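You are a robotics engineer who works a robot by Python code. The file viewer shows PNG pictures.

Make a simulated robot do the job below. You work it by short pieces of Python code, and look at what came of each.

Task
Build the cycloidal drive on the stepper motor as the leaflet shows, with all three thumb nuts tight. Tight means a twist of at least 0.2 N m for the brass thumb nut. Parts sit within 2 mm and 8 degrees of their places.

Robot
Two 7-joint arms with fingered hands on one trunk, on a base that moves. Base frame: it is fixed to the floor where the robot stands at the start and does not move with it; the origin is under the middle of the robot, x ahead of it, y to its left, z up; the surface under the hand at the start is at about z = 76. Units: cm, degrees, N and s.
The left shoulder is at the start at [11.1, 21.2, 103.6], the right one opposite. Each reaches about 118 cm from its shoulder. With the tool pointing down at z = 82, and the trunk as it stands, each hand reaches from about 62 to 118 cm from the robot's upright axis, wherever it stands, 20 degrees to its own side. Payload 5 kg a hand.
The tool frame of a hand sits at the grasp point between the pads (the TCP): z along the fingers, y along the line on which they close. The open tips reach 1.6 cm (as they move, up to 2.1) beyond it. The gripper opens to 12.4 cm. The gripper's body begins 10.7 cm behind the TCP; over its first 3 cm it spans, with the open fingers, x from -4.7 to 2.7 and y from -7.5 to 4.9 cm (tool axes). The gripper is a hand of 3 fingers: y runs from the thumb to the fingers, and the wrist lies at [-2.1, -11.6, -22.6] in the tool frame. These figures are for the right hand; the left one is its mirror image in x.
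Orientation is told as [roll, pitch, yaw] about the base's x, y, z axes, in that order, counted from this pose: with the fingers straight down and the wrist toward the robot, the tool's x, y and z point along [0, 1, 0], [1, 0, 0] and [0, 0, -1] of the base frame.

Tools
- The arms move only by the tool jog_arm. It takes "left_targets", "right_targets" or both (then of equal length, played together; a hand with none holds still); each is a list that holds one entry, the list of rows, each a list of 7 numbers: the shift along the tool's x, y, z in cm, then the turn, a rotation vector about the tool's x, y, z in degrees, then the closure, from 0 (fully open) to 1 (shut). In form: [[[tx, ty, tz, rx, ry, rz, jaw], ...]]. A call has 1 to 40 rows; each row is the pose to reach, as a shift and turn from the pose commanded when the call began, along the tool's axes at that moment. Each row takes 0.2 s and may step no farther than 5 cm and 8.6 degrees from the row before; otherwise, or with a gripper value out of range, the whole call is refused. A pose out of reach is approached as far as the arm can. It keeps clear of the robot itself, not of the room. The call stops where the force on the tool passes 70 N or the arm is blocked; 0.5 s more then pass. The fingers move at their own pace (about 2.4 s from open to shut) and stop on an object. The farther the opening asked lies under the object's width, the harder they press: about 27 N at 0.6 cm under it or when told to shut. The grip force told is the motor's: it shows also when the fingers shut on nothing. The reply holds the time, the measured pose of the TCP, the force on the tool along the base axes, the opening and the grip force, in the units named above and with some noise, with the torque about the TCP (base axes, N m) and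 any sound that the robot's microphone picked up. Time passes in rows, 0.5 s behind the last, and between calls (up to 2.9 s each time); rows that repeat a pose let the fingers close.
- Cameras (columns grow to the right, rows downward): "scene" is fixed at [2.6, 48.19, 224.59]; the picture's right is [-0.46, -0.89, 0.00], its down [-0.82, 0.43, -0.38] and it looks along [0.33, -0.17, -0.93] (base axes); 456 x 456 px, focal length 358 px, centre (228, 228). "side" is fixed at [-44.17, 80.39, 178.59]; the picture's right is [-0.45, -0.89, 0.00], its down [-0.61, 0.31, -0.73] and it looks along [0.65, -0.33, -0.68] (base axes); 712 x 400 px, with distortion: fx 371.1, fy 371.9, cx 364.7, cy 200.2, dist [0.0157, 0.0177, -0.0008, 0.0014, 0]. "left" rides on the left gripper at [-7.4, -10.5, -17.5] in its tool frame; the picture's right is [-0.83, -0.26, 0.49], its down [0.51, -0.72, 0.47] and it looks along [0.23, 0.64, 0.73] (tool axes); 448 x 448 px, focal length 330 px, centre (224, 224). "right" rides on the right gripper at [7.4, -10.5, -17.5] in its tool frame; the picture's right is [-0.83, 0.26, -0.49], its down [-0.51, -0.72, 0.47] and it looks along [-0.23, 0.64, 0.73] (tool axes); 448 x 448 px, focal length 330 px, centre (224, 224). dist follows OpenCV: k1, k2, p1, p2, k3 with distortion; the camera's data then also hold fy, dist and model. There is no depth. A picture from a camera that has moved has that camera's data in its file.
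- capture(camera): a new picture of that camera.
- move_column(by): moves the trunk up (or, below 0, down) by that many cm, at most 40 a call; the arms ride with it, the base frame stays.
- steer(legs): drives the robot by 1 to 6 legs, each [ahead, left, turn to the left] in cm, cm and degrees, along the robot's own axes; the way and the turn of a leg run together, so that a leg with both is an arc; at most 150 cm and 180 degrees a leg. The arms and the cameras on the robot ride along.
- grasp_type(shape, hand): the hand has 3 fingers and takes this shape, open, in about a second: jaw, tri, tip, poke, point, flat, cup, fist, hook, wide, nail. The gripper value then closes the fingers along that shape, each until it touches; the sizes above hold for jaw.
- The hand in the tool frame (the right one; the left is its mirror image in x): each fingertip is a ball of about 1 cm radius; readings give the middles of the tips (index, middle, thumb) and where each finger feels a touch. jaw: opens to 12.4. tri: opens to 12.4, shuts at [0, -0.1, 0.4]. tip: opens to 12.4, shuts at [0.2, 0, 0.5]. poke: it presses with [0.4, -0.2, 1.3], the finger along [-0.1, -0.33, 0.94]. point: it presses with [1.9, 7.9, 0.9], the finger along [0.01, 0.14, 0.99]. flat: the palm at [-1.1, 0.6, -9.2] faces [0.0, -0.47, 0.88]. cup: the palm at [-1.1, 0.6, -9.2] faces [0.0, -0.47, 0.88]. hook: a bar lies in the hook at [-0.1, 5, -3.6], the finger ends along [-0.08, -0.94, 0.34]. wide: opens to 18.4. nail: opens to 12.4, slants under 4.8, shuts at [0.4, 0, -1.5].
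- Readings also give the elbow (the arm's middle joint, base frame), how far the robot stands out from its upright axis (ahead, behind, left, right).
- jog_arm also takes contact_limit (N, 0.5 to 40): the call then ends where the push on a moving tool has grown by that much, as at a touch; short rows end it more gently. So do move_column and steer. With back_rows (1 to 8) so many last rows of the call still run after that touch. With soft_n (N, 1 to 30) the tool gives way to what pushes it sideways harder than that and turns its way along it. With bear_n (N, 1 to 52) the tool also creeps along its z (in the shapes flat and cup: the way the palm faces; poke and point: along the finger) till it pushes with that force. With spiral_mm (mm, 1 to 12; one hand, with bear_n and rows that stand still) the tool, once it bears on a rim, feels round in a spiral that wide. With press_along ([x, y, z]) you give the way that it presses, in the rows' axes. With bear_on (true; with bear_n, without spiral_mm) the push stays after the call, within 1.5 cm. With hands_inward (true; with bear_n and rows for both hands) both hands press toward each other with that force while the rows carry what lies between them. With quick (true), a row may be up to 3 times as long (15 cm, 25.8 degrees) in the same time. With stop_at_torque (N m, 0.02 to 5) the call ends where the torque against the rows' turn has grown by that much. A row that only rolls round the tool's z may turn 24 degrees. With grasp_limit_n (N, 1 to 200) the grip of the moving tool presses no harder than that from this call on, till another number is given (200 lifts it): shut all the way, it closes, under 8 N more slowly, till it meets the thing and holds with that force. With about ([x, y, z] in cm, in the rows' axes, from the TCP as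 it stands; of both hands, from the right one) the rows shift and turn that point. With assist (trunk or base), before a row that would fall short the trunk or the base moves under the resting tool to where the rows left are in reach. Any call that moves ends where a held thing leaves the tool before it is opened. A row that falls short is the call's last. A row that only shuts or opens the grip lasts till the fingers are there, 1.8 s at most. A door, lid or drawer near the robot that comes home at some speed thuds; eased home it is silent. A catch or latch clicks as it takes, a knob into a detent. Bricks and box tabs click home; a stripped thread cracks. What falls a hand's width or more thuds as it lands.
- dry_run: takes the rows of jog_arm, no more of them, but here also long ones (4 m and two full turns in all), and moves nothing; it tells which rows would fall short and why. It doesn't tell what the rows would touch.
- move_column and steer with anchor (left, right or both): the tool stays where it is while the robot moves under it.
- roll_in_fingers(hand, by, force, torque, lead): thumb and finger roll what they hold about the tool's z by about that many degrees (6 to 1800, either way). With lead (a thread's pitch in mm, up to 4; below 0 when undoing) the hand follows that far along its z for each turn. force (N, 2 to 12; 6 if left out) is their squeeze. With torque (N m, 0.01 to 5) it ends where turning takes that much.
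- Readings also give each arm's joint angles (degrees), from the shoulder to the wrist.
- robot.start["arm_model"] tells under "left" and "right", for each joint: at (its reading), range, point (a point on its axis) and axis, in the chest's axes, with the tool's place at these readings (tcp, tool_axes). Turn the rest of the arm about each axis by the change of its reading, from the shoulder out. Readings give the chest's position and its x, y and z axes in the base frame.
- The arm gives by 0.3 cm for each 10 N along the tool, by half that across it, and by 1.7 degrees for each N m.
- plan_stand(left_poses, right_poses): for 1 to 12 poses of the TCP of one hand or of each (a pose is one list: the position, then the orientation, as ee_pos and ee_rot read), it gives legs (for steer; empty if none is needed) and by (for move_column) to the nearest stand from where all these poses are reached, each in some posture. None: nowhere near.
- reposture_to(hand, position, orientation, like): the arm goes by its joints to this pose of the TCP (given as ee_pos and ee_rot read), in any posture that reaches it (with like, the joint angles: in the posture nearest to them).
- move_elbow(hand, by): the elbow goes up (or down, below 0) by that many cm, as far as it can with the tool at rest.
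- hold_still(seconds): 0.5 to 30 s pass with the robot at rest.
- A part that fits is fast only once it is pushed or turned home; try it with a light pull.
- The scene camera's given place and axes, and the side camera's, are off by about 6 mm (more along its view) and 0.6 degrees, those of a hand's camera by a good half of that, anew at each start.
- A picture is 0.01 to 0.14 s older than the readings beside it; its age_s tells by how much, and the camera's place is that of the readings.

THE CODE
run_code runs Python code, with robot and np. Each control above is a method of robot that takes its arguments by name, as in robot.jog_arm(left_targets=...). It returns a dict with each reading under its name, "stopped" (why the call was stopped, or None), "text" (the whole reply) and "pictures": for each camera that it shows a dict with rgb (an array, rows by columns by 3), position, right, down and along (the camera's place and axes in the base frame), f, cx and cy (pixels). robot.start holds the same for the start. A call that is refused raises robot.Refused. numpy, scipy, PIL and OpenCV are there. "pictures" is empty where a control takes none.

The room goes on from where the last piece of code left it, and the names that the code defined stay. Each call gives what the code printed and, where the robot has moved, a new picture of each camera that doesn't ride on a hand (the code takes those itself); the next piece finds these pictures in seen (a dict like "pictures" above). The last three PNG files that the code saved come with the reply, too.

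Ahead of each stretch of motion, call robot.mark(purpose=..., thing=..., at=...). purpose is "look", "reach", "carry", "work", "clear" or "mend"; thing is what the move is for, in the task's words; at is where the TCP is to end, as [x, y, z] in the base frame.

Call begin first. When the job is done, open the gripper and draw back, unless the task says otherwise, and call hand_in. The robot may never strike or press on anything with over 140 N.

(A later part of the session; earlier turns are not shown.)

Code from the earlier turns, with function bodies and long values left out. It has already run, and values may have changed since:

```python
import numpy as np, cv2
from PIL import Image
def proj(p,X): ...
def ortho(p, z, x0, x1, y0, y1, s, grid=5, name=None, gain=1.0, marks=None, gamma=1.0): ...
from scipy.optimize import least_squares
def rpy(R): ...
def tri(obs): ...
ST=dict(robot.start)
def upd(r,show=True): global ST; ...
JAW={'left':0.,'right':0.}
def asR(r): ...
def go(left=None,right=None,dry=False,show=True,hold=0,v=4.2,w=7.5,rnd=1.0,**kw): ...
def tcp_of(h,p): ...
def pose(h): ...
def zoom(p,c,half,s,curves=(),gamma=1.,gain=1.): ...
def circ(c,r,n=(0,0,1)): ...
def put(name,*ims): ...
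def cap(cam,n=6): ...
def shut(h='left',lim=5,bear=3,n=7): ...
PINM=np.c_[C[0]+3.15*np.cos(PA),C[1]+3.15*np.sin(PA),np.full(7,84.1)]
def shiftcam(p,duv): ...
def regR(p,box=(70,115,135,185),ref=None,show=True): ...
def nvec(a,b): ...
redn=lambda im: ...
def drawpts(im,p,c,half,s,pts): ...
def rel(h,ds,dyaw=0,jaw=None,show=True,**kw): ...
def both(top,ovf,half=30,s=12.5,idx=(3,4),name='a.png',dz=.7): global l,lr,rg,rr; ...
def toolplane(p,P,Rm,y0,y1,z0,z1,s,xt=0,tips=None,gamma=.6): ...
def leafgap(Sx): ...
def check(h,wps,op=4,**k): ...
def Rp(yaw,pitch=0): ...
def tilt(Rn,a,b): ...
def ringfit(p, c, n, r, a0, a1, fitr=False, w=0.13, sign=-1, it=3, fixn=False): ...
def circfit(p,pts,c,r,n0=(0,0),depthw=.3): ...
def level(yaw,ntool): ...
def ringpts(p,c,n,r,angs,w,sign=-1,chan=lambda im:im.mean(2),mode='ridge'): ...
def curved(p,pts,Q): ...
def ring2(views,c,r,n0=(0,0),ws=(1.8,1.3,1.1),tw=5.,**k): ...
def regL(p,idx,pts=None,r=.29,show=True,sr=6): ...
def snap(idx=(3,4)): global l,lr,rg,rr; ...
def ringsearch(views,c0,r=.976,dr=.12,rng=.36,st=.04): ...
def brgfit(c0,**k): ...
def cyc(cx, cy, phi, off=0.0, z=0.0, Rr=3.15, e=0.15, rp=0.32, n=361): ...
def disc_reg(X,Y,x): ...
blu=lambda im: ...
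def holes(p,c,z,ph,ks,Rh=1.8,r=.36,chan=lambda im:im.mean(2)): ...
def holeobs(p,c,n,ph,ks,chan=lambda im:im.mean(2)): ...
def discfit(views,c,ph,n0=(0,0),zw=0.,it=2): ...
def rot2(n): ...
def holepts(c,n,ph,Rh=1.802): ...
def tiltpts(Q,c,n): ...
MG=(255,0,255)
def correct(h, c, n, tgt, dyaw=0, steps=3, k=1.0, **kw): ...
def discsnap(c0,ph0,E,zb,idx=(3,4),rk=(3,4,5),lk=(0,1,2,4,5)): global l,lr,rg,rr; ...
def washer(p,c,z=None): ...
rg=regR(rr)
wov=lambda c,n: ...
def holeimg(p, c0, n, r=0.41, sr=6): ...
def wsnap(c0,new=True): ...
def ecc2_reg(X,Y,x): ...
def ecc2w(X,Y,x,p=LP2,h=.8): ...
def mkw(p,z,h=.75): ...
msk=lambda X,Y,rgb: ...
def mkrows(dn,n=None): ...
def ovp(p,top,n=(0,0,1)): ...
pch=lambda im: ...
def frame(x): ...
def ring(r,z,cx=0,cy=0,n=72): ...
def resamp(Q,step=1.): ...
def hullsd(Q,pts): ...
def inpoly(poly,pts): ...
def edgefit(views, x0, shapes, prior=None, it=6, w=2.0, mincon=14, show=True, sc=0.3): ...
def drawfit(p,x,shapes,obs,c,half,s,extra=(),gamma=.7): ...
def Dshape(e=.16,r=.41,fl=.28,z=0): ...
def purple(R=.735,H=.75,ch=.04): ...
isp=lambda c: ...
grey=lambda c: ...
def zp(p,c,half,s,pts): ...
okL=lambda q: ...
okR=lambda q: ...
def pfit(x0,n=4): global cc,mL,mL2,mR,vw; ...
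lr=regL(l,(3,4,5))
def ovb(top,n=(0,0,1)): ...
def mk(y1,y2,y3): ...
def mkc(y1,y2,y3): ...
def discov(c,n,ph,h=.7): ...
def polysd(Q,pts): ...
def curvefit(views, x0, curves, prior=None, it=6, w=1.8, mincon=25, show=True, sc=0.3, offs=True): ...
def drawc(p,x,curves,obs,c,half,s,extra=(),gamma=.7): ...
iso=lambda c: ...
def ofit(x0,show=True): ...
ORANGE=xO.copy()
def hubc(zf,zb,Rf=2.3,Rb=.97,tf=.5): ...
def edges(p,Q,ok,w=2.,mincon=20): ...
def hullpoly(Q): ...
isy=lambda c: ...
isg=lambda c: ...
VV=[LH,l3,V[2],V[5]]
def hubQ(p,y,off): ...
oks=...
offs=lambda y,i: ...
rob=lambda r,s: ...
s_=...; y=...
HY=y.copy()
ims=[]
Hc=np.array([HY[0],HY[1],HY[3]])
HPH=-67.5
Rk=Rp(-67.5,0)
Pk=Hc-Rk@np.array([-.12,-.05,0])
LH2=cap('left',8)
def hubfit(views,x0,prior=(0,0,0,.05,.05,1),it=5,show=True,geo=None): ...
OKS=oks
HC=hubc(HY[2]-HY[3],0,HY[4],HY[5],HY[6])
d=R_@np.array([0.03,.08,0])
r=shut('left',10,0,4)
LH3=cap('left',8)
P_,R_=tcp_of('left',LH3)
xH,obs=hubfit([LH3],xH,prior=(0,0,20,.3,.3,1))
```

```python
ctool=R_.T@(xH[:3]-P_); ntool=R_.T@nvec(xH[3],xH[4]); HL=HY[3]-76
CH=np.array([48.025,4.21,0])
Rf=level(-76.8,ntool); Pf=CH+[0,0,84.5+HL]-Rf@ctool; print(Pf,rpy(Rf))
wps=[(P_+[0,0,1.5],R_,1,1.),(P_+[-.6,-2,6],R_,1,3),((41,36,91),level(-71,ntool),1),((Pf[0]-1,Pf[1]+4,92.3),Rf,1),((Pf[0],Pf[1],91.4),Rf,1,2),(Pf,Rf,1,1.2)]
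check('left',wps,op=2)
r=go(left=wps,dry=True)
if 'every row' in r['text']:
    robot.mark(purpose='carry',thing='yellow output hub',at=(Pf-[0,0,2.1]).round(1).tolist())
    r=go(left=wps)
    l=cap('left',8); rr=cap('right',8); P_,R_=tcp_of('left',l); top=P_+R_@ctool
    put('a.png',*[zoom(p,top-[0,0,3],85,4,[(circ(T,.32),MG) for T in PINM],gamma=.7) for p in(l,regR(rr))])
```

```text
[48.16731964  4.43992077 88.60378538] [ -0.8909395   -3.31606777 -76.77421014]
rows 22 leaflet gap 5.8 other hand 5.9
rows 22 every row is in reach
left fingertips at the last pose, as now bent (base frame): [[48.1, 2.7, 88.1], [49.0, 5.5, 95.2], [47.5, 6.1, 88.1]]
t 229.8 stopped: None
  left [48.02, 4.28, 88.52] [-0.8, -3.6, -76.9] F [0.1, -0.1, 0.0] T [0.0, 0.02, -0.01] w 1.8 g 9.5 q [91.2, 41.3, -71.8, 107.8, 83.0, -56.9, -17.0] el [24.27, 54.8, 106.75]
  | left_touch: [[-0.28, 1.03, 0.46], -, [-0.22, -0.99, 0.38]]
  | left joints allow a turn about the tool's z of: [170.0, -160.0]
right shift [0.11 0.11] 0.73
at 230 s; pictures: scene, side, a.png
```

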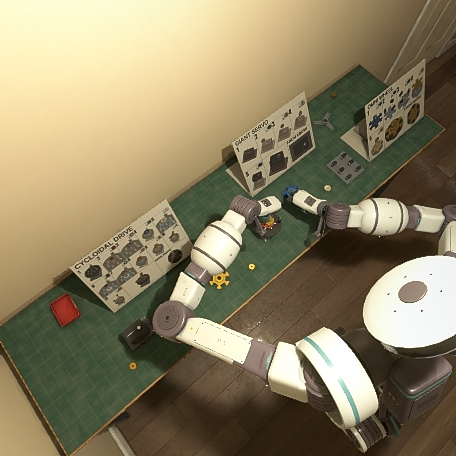

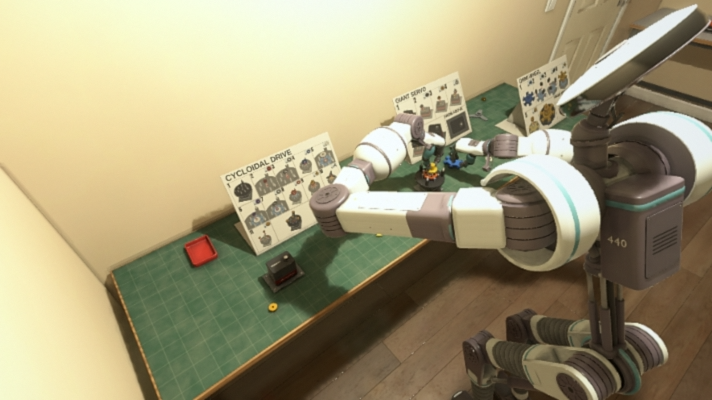

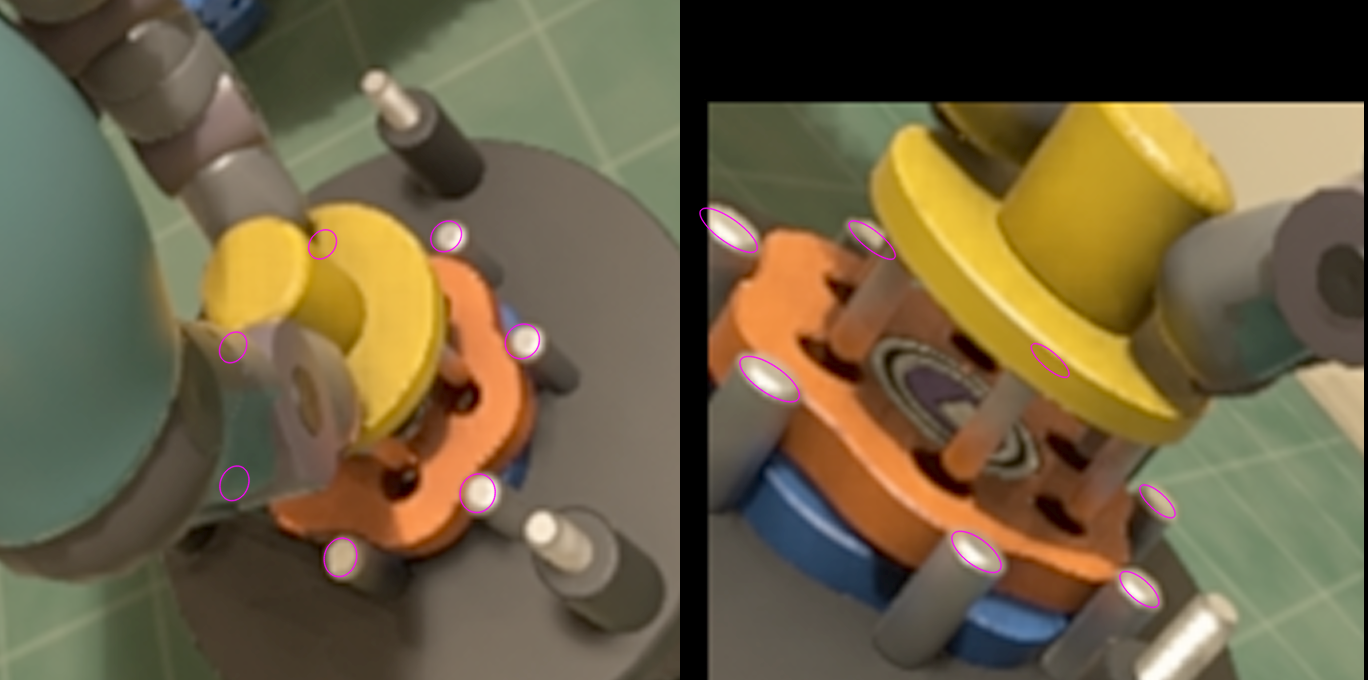

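```python
P_,R_=snap((2,3,4))
isy=lambda c:(c[:,2]<.55*c[:,1])&(c[:,0]>1.03*c[:,1])&(c[:,0]<1.42*c[:,1])&(c[:,0]>70)
OKS=[lambda q,a,b:isy(a)&~isy(b),lambda q,a,b:isy(a)&isy(b)&(a[:,0]>b[:,0]+20),lambda q,a,b:isy(a)&(a[:,0]>170)&(~isy(b)|(a[:,0]>b[:,0]+25)),lambda q,a,b:isy(a)&isy(b)&(a[:,0]<b[:,0]-20)]
xH,obs=hubfit([lr,rg],np.r_[top,0,0,-77],it=6)
def hubpins(x,r=.2,L=HL):
    F=frame(x); out=[]
    for k in range(6):
        a=k*np.pi/3; b=x[:3]+F@[1.8*np.cos(a),1.8*np.sin(a),-L]; out+=[(circ(b,r,F[:,2]),(0,255,0)),(np.array([b,b+F[:,2]*1.6]),(0,255,0))]
    return out
OH=[(circ(q,.36),(255,255,255)) for q in holepts(ORANGE[:3],np.array([0,0,1.]),ORANGE[5])]
def hubshow(x,obs): put('a.png',*[drawc(p,x,HC,obs,x[:3]-[0,0,3.2],62,6,hubpins(x)+OH+[(circ(T,.32),MG) for T in PINM]) for p in(lr,rg)]); print('tips centre off',(x[:3]-nvec(x[3],x[4])*HL-CH).round(3))
hubshow(xH,obs)
```

```text
left shifts [[1.16, -0.14], [1.26, 0.04], [1.4, 0.22]]
right shift [0.1  0.11] 0.73
tcp [47.9   4.26 88.45] [ -0.87  -3.47 -76.88]
hub [ 4.7767e+01  4.0770e+00  8.8727e+01 -4.0300e-01  1.5000e-02 -7.6958e+01] n [[59, 14, 73, 2], [156, 103, 50, 0]] mad 0.15
tips centre off [-0.228 -0.134 84.505]
at 230 s; pictures: a.png
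```

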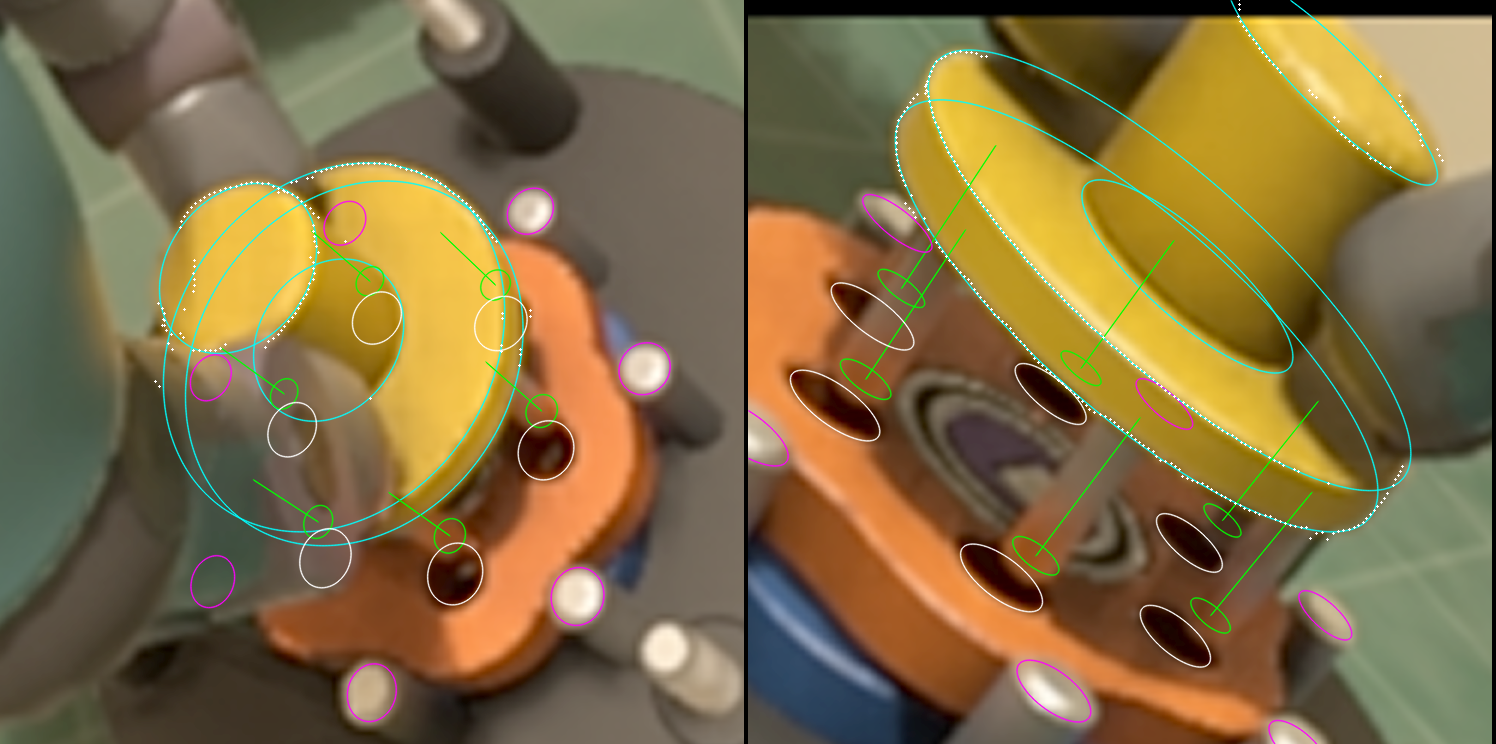

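```python
def unwrap(x,views,a0=90,a1=320,s=5):
    ims=[]; F=rot2(nvec(x[3],x[4]))
    for p in views:
        th=np.radians(np.arange(a0,a1,1/s)); zz=np.arange(-HL+1.7,-HL-.3,-.01)
        X=x[:3]+np.stack([1.8*np.cos(th)[None]+0*zz[:,None],1.8*np.sin(th)[None]+0*zz[:,None],zz[:,None]+0*th[None]],-1)@F.T; uv=(proj(p,X)-.5).astype(np.float32)
        im=cv2.remap(p['rgb'],uv[...,0],uv[...,1],cv2.INTER_CUBIC); im=np.clip(255*(im/200.)**.8,0,255).astype(np.uint8)
        for a in range(a0,a1,10): cv2.line(im,((a-a0)*s,0),((a-a0)*s,8),(255,255,255),1); cv2.putText(im,str(a),((a-a0)*s-12,22),0,.35,(255,0,0),1)
        for k in range(8):
            for e in(-6.4,6.4): u=int(((x[5]+e)%60+60*k-a0)*s); cv2.line(im,(u,30),(u,60),(0,255,0),1); cv2.line(im,(u,150),(u,170),(0,255,0),1)
        cv2.line(im,(0,170),(2000,170),(0,255,255),1); ims.append(im)
    Image.fromarray(np.vstack(ims)).save('b.png')
unwrap(xH,[lr,rg])
put('a.png',zoom(rg,xH[:3]-[0,0,3.9],48,12,gamma=.6))
```

```text
at 230 s; pictures: b.png, a.png
```

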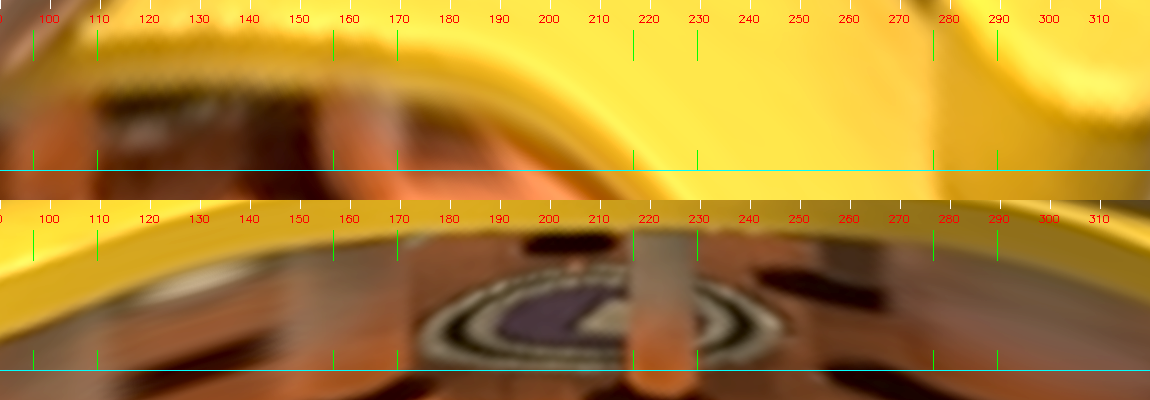

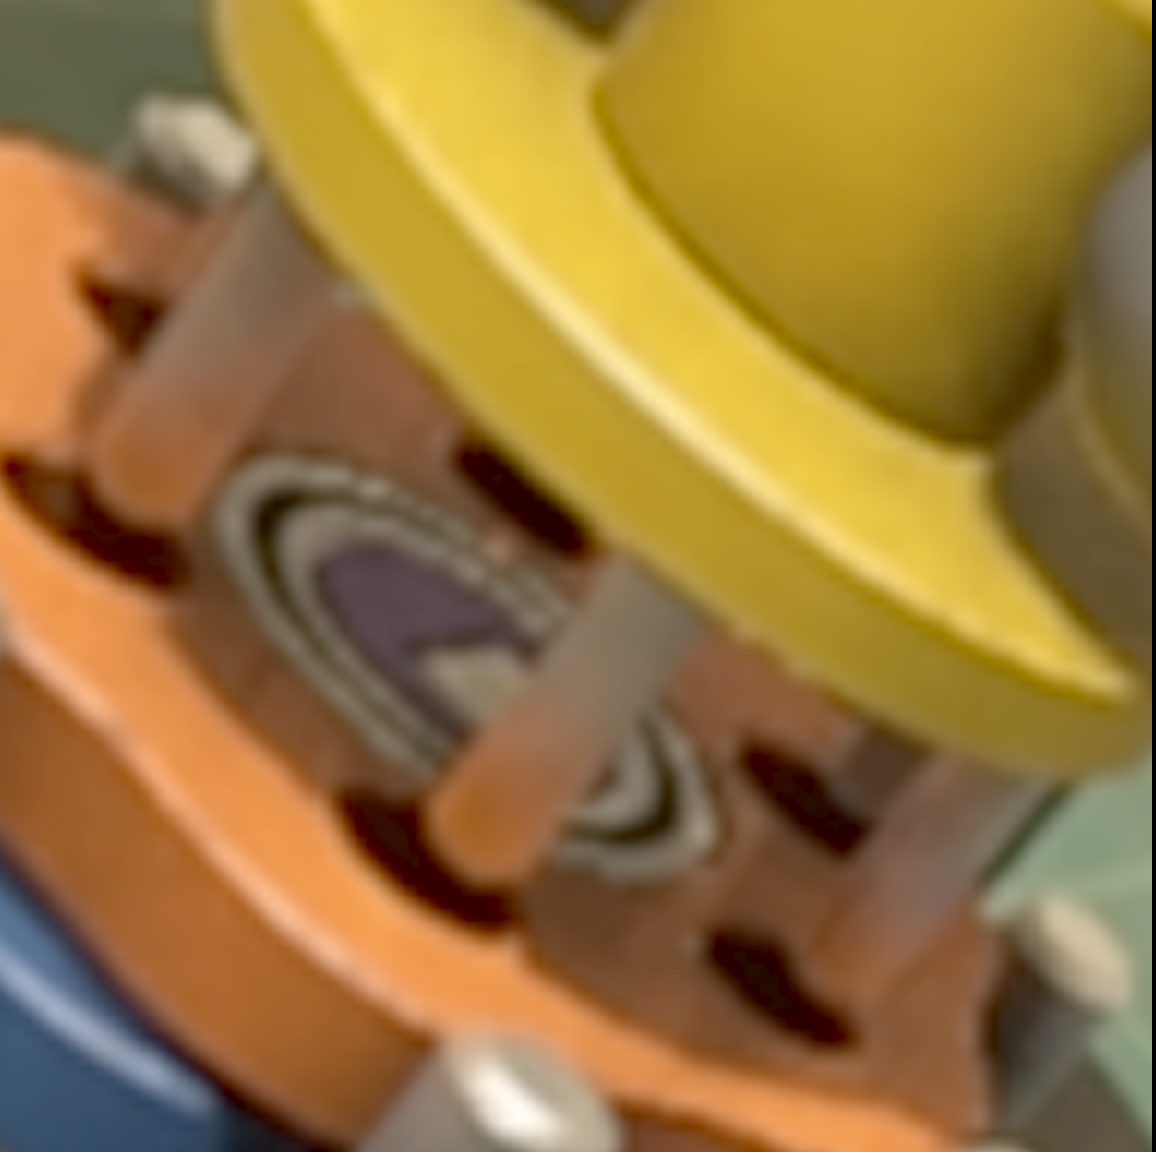

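```python
HL=4.37
r=correct('left',xH[:3],nvec(xH[3],xH[4]),[48.02,4.23,xH[2]-.2],dyaw=1.0,steps=3)
P_,R_=snap((2,3,4)); xH,obs=hubfit([lr,rg],np.r_[48.02,4.23,xH[2]-.2,0,0,-77],it=5); hubshow(xH,obs); unwrap(xH,[lr,rg])
```

```text
t 230.7 stopped: None
  left [48.23, 4.46, 88.3] [-1.2, -3.2, -75.8] F [0.6, 0.2, -0.8] T [-0.02, -0.03, -0.02] w 1.8 g 10.0 q [91.2, 41.2, -71.8, 107.4, 82.7, -57.0, -16.1] el [24.23, 55.01, 106.94]
  | left_touch: [[-0.29, 0.94, 0.38], -, [-0.16, -1.02, 0.41]]
  | left joints allow a turn about the tool's z of: [170.0, -160.0]
left shifts [[-2.39, 0.66], [-2.21, 0.86], [-1.86, 0.95]]
right shift [ 0.27 -0.15] 0.73
tcp [48.41  4.42 88.39] [ -1.2   -3.16 -75.9 ]
hub [ 48.067   4.2    88.572   0.295  -0.198 -76.934] n [[57, 19, 90, 1], [145, 97, 41, 0]] mad 0.13
tips centre off [2.0000e-02 5.0000e-03 8.4202e+01]
at 231 s; pictures: scene, side, a.png, b.png
```

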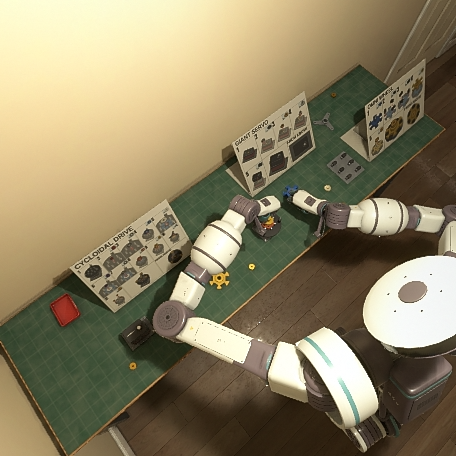

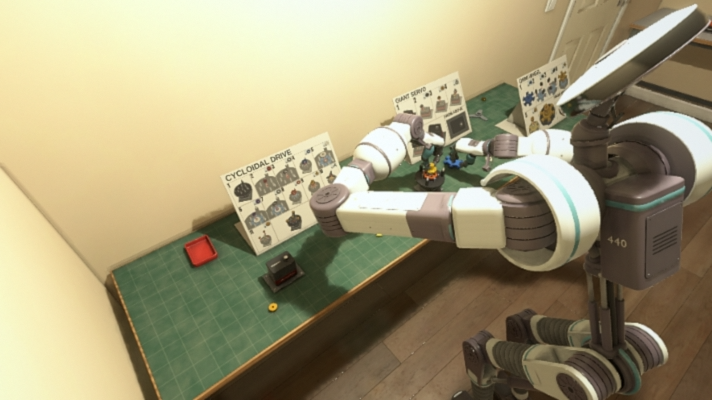

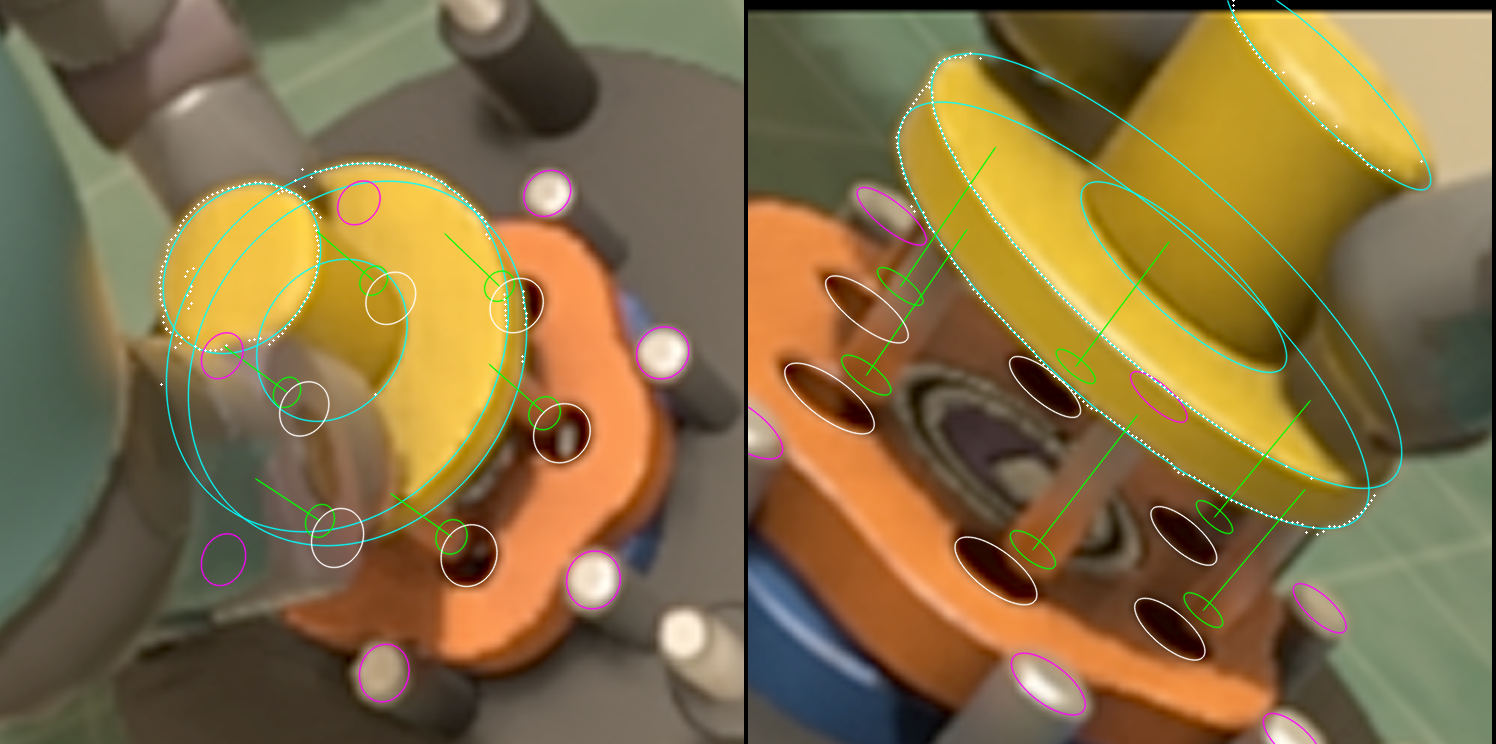

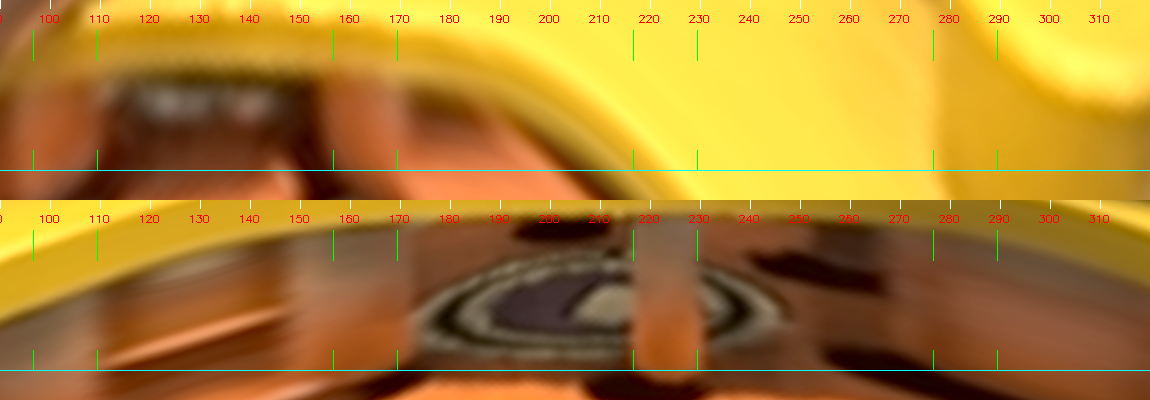

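```python
ds=[[-.025,.025,-.15],[-.025,.025,-.35],[-.025,.02,-.6],[-.02,.0,-.85],[-.02,-.01,-1.1],[-.02,-.01,-1.3],[-.02,-.01,-1.55],[-.02,-.01,-1.8],[-.02,-.01,-1.95],[-.02,-.01,-2.05],[-.02,-.01,-2.05]]
P0_=P_.copy(); r=rel('left',ds,contact_limit=3)
P_,R_=snap((2,3,4)); xH,obs=hubfit([lr,rg],np.r_[48.03,4.21,xH[2]+P_[2]-P0_[2],0,0,-77],it=6); hubshow(xH,obs)
```

```text
t 233.3 stopped: stopped in row 11 (left hand): the force on the tool changed by as much as was asked; the commanded pose now lies on the row's line, as far along as the tool got
  left [48.31, 4.5, 86.59] [-1.2, -3.1, -75.9] F [3.0, 1.7, 2.1] T [0.04, -0.02, 0.03] w 1.6 g 10.5 q [89.9, 41.1, -72.1, 106.7, 81.8, -56.1, -16.9] el [24.1, 54.95, 105.84]
  | left_touch: [[-0.57, 0.8, 0.3], -, [-0.11, -0.86, 0.52]]
  | left joints allow a turn about the tool's z of: [170.0, -160.0]
  | stopped in row 11 (left hand): the force on the tool changed by as much as was asked; the commanded pose now lies on the row's line, as far along as the tool got
left shifts [[1.39, -1.35], [1.17, -0.72], [1.4, -0.61]]
right shift [0.46 0.25] 0.73
tcp [48.24  4.39 86.56] [ -1.24  -3.12 -75.87]
hub [ 47.64    4.247  87.01   -1.323   2.957 -77.038] n [[93, 14, 12, 0], [118, 2, 47, 2]] mad 0.26
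tips centre off [-0.284 -0.188 82.647]
at 233 s; pictures: scene, side, a.png
```

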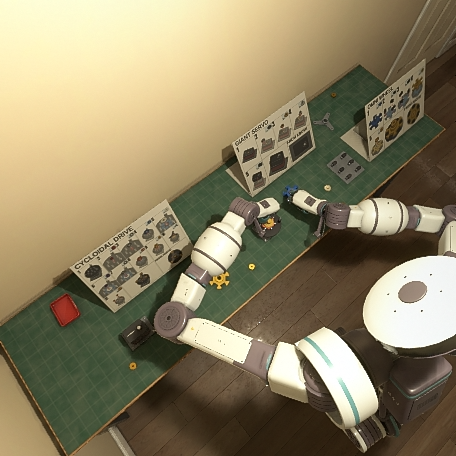

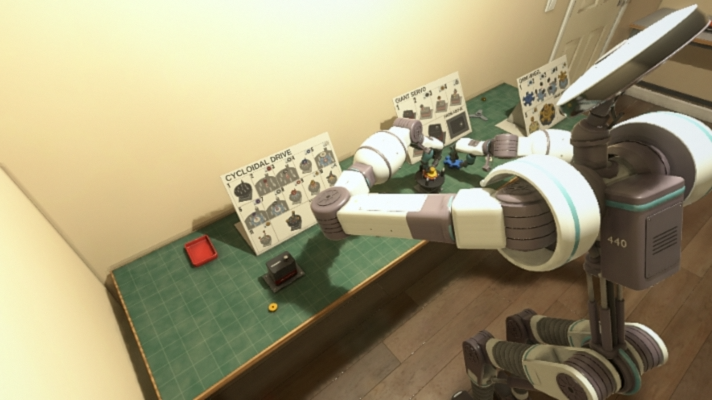

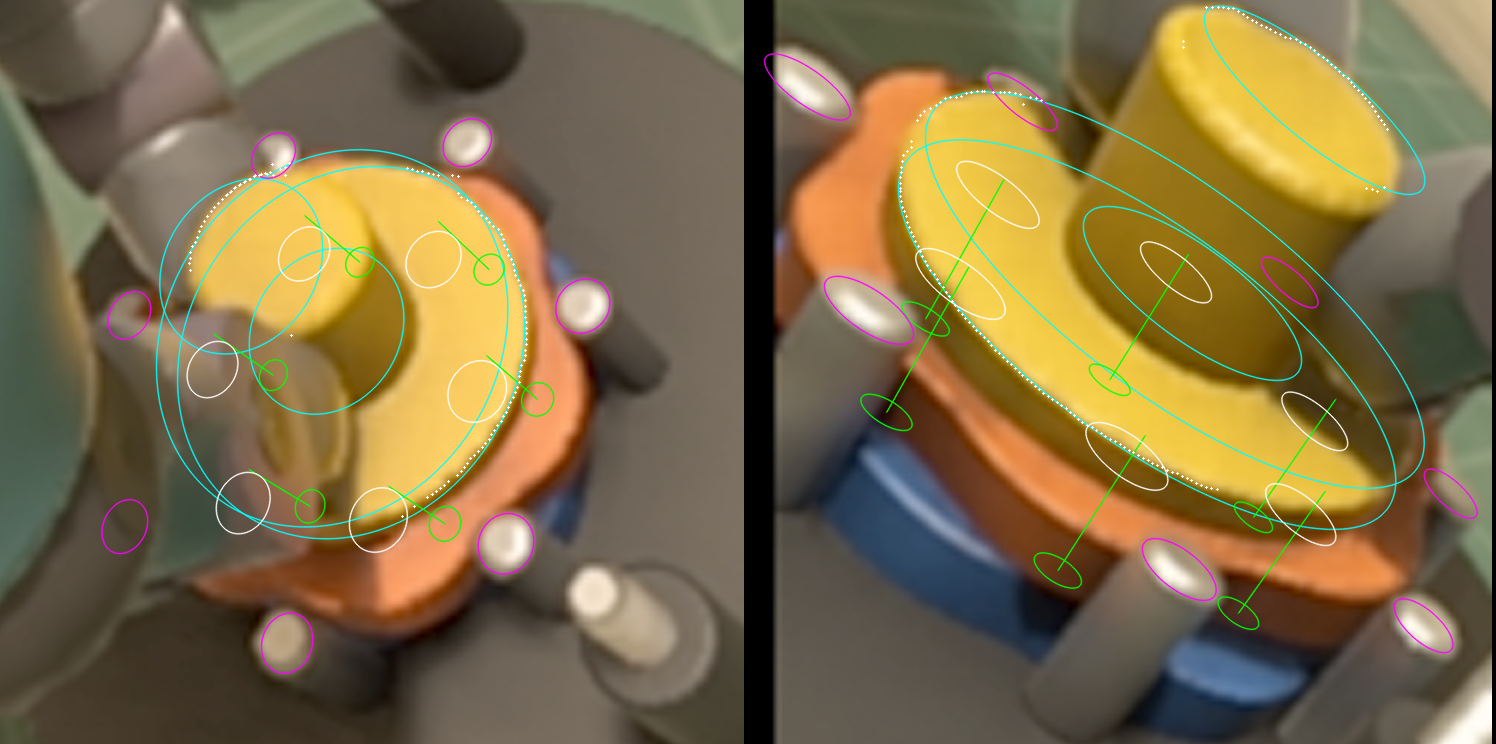

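```python
tb=tri([(lr,*zp(lr,xH[:3]-[0,0,3.2],62,6,(280,252))),(rg,*zp(rg,xH[:3]-[0,0,3.2],62,6,(1277-748,108)))]); print(tb)
xH,obs=hubfit([lr,rg],np.r_[tb,-8,0,-77],it=7,prior=(0,0,0,.01,.01,1)); hubshow(xH,obs)
put('b.png',zoom(rg,[48,4.2,84],65,9,gamma=.6))
```

```text
[47.19735336  4.17485395 86.884946  ]
hub [ 47.153   4.127  86.935 -14.144  -0.794 -77.034] n [[91, 9, 74, 4], [42, 2, 125, 0]] mad 0.31
tips centre off [ 1.650e-01 -2.500e-02  8.269e+01]
at 233 s; pictures: a.png, b.png
```

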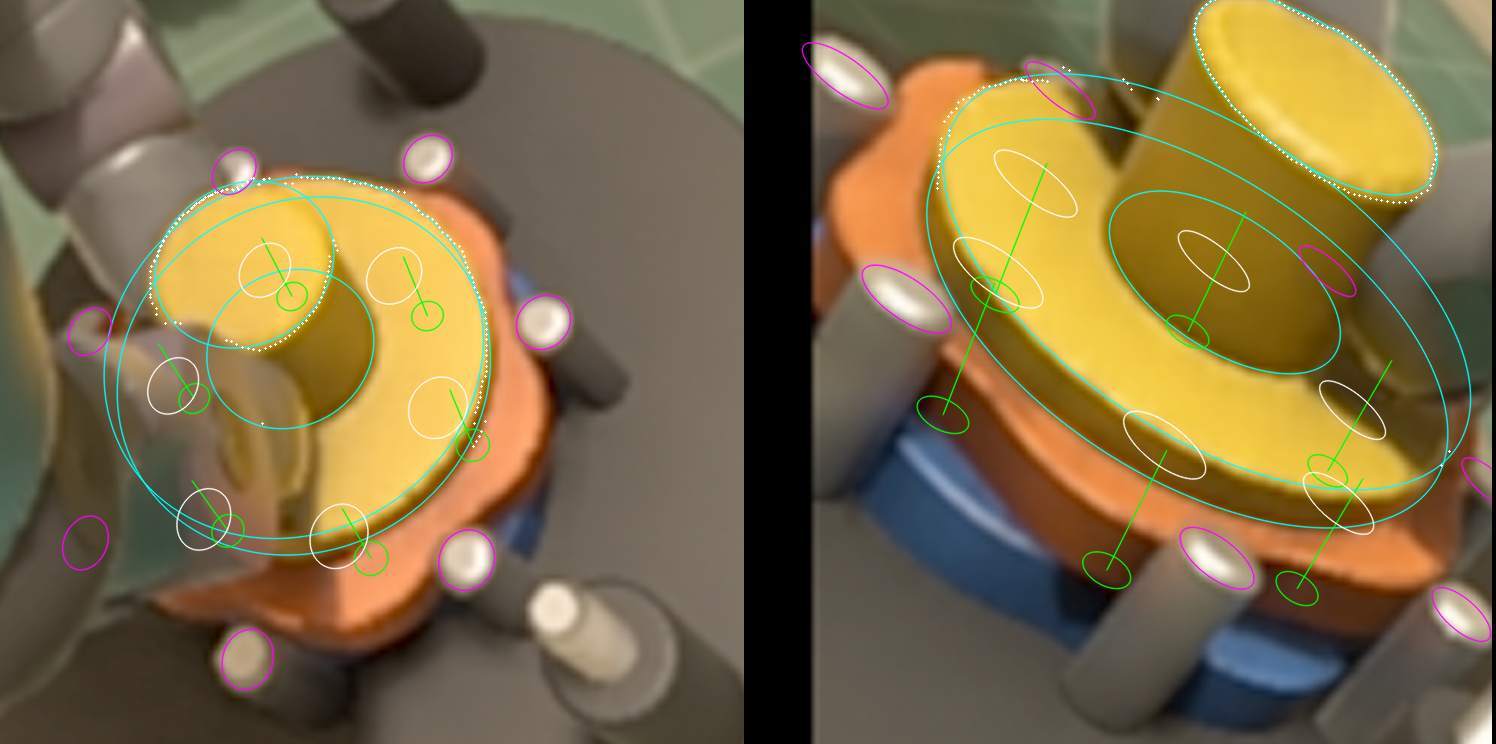

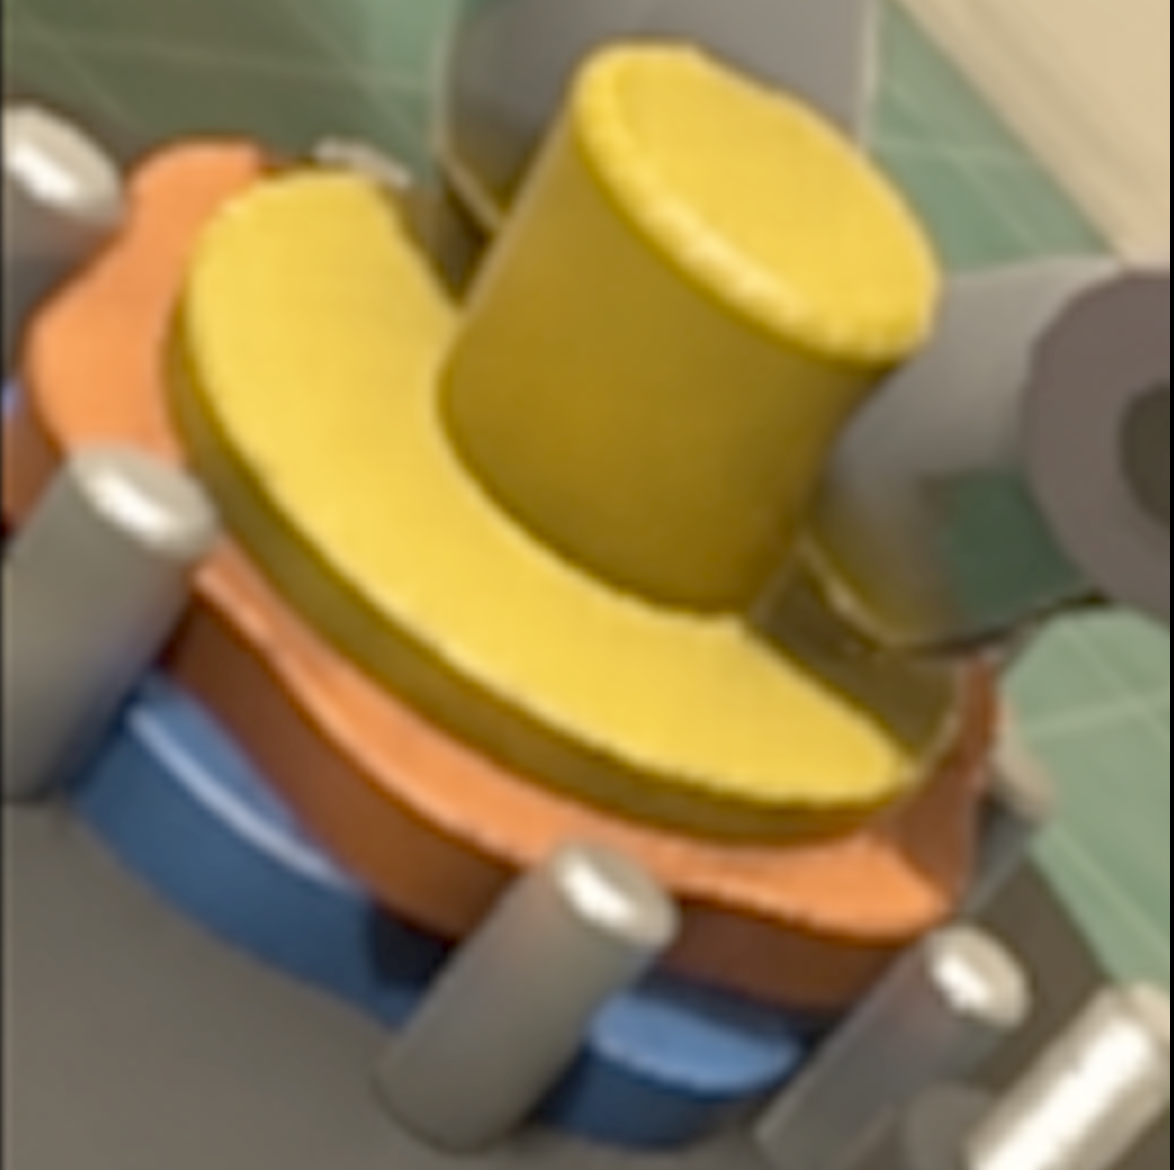

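```python
robot.mark(purpose='mend',thing='yellow output hub',at=[48.2,4.4,86.9])
r=rel('left',[[0,0,.05],[0,0,.15],[0,0,.25],[0,0,.25]],jaw=.76)
P_,R_=snap((2,3,4))
put('a.png',*[zoom(p,[48,4.2,85],62,6,[circ([48.03,4.21,86.62],1),circ([48.03,4.21,84.52],2.23)],gamma=.7) for p in(lr,rg)])
```

```text
t 235.3 stopped: None
  left [48.1, 4.54, 86.77] [-1.1, -3.3, -76.0] F [0.2, 0.3, -0.3] T [-0.02, -0.02, -0.05] w 3.09 g 0.1 q [89.9, 41.2, -72.0, 106.9, 81.9, -56.2, -16.8] el [23.85, 55.08, 106.1]
  | left joints allow a turn about the tool's z of: [170.0, -160.0]
left shifts [[0.38, -0.2], [0.51, -0.34], [0.47, -0.27]]
right shift [0.17 0.03] 0.76
tcp [48.17  4.52 86.87] [ -1.23  -3.19 -75.82]
at 235 s; pictures: scene, side, a.png
```

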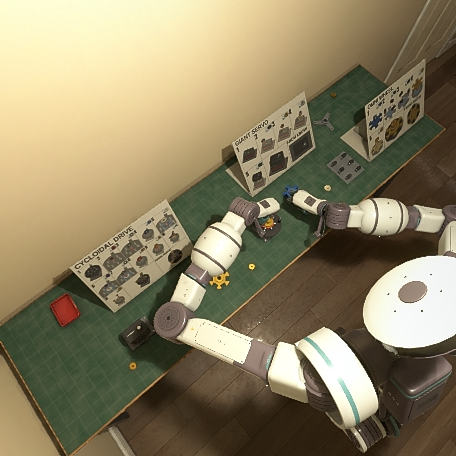

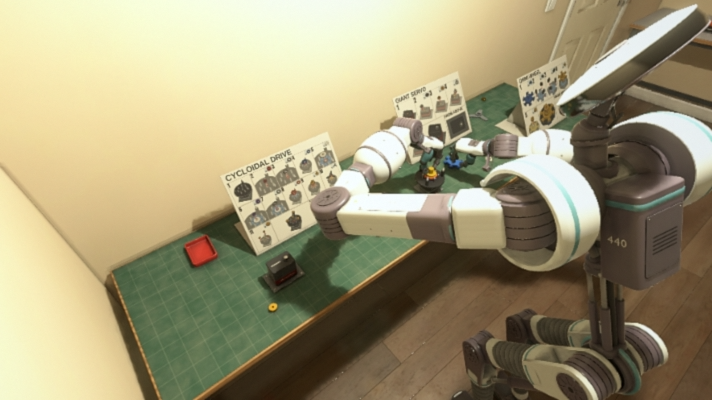

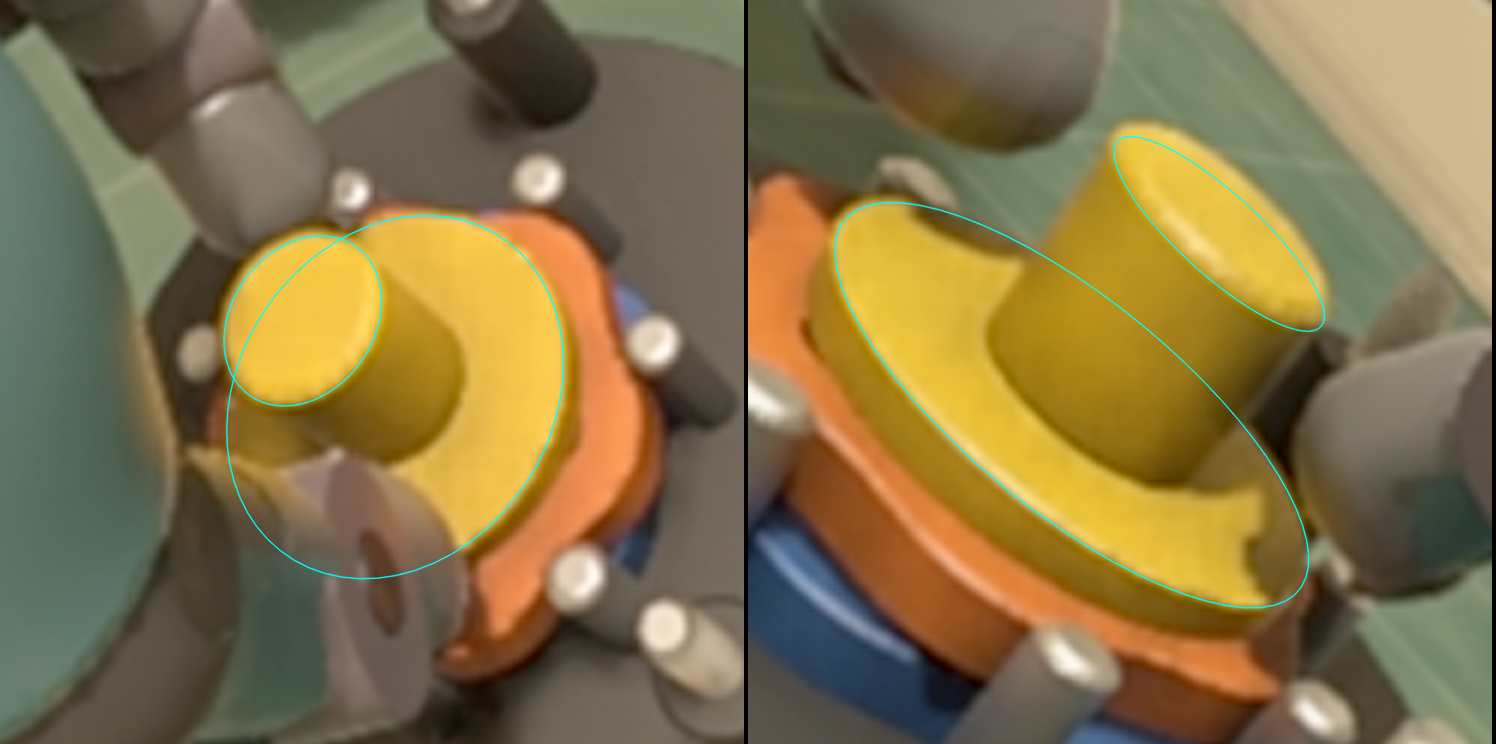

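```python
xH,obs=hubfit([lr,rg],np.r_[48.03,4.21,86.65,0,0,-77],it=5); HUB=xH.copy()
SC2=cap('scene',16); SD2=cap('side',16)
put('a.png',ortho(SC2,76,25,115,-110,10,9,gamma=.75))
put('b.png',zoom(SC2,[85,-55,76],50,9,gamma=.65),zoom(SD2,[85,-55,76],50,9,gamma=.65))
```

```text
hub [ 47.982   4.219  86.655  -0.4     0.285 -76.978] n [[53, 11, 94, 0], [63, 4, 52, 0]] mad 0.27
at 235 s; pictures: a.png, b.png
```

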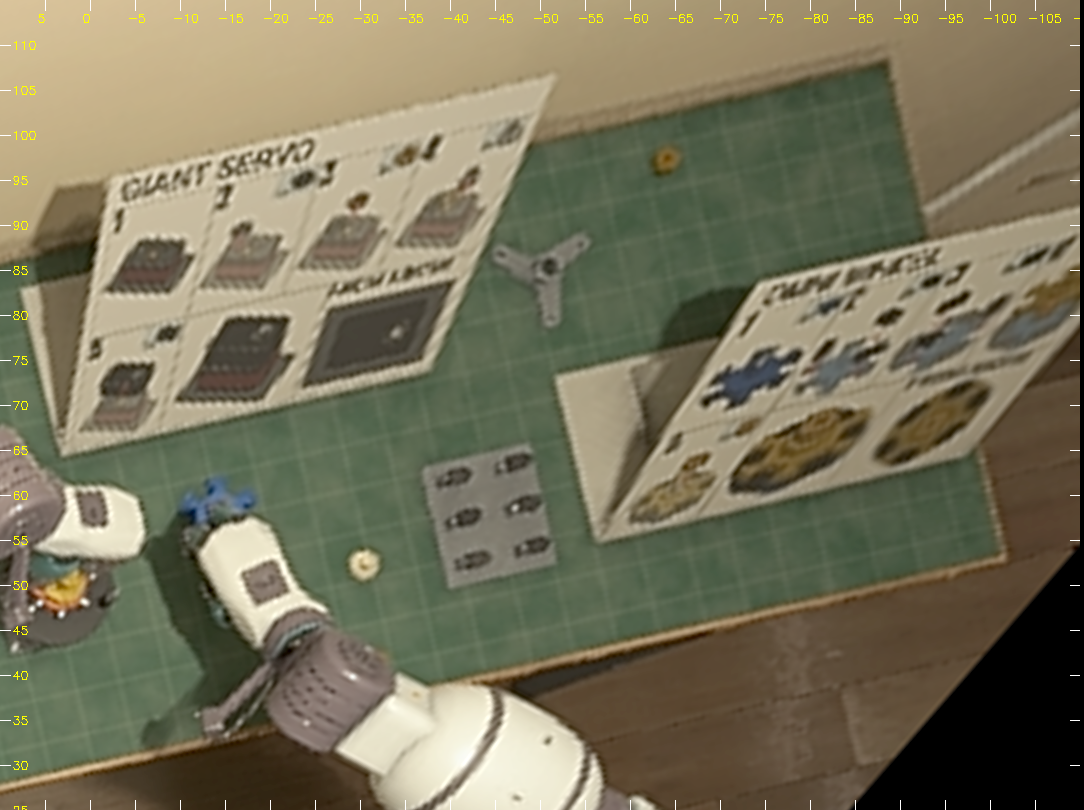

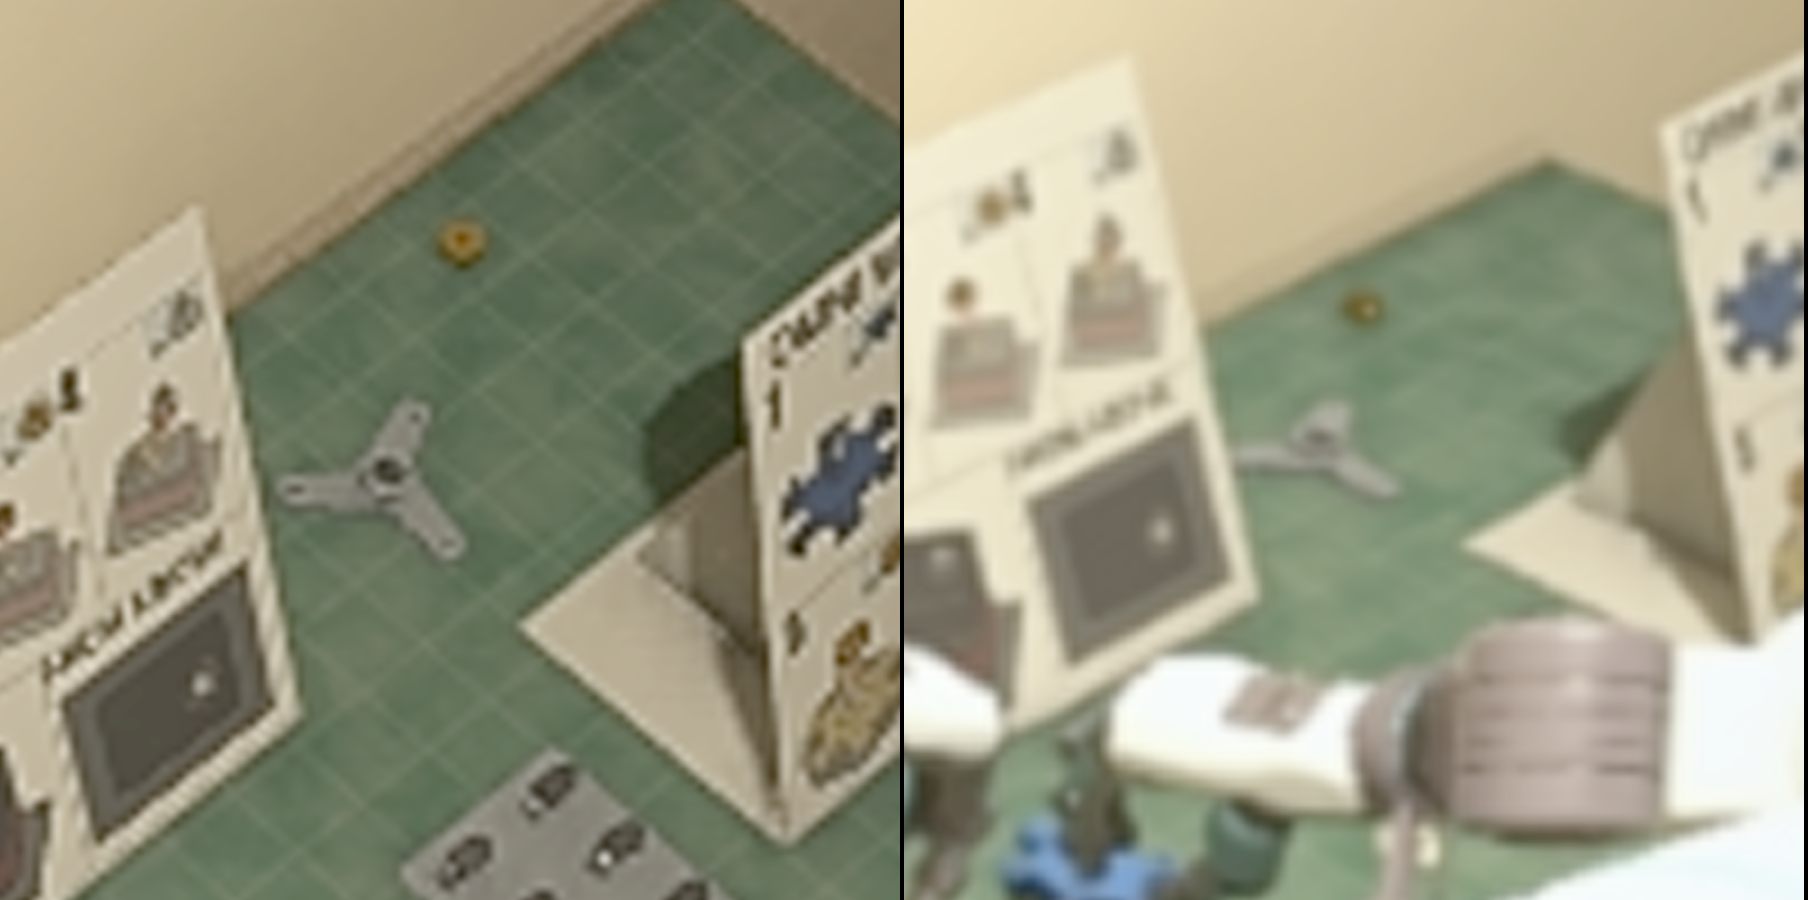

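```python
cands={'A':(35.3,18.5,76.8),'B':(22.3,78.2,76.8),'C':(41.5,-32,76.8),'D':(97,-64,76.8)}
allp={k:v for k,v in globals().items() if isinstance(v,dict) and 'rgb' in v and 'along' in v}
for k,v in robot.start['pictures'].items(): allp['start_'+k]=v
rowsim=[]
for n,X in cands.items():
    X=np.array(X); L_=[]
    for k,v in allp.items():
        d=X-np.array(v['position'])
        if d@v['along']>0:
            uv=proj(v,X); H_,W_=v['rgb'].shape[:2]
            if 8<uv[0]<W_-8 and 8<uv[1]<H_-8:
                hf=v['f']*3.2/np.linalg.norm(d); im=zoom(v,X,hf,100/hf,gamma=.7)[:198,:198]; yl=isy(im.reshape(-1,3).astype(float)).mean()
                if yl>.03: L_.append((np.linalg.norm(d),k,im))
    L_.sort(key=lambda t:t[0]); seen_=[]; out=[]
    for d,k,im in L_:
        if all(abs(d-e)>.7 for e in seen_): seen_.append(d); out.append((d,k,im))
    print(n,[(k,round(d)) for d,k,_ in out[:7]])
    row=np.hstack([o[2] for o in out[:7]]); rowsim.append(np.pad(row,((0,2),(0,198*7-row.shape[1]),(0,0))))
Image.fromarray(np.vstack(rowsim)).save('a.png')
```

```text
A [('L8', 31), ('v', 50), ('SD', 143), ('sc', 154)]
B [('LB2', 18), ('LB', 20), ('SD', 122), ('sc', 152)]
C [('l_old', 52), ('l', 54), ('SC', 173)]
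D [('R3', 88), ('l_old', 100), ('l', 101), ('R1', 115), ('sc', 208)]
at 235 s; pictures: a.png
```

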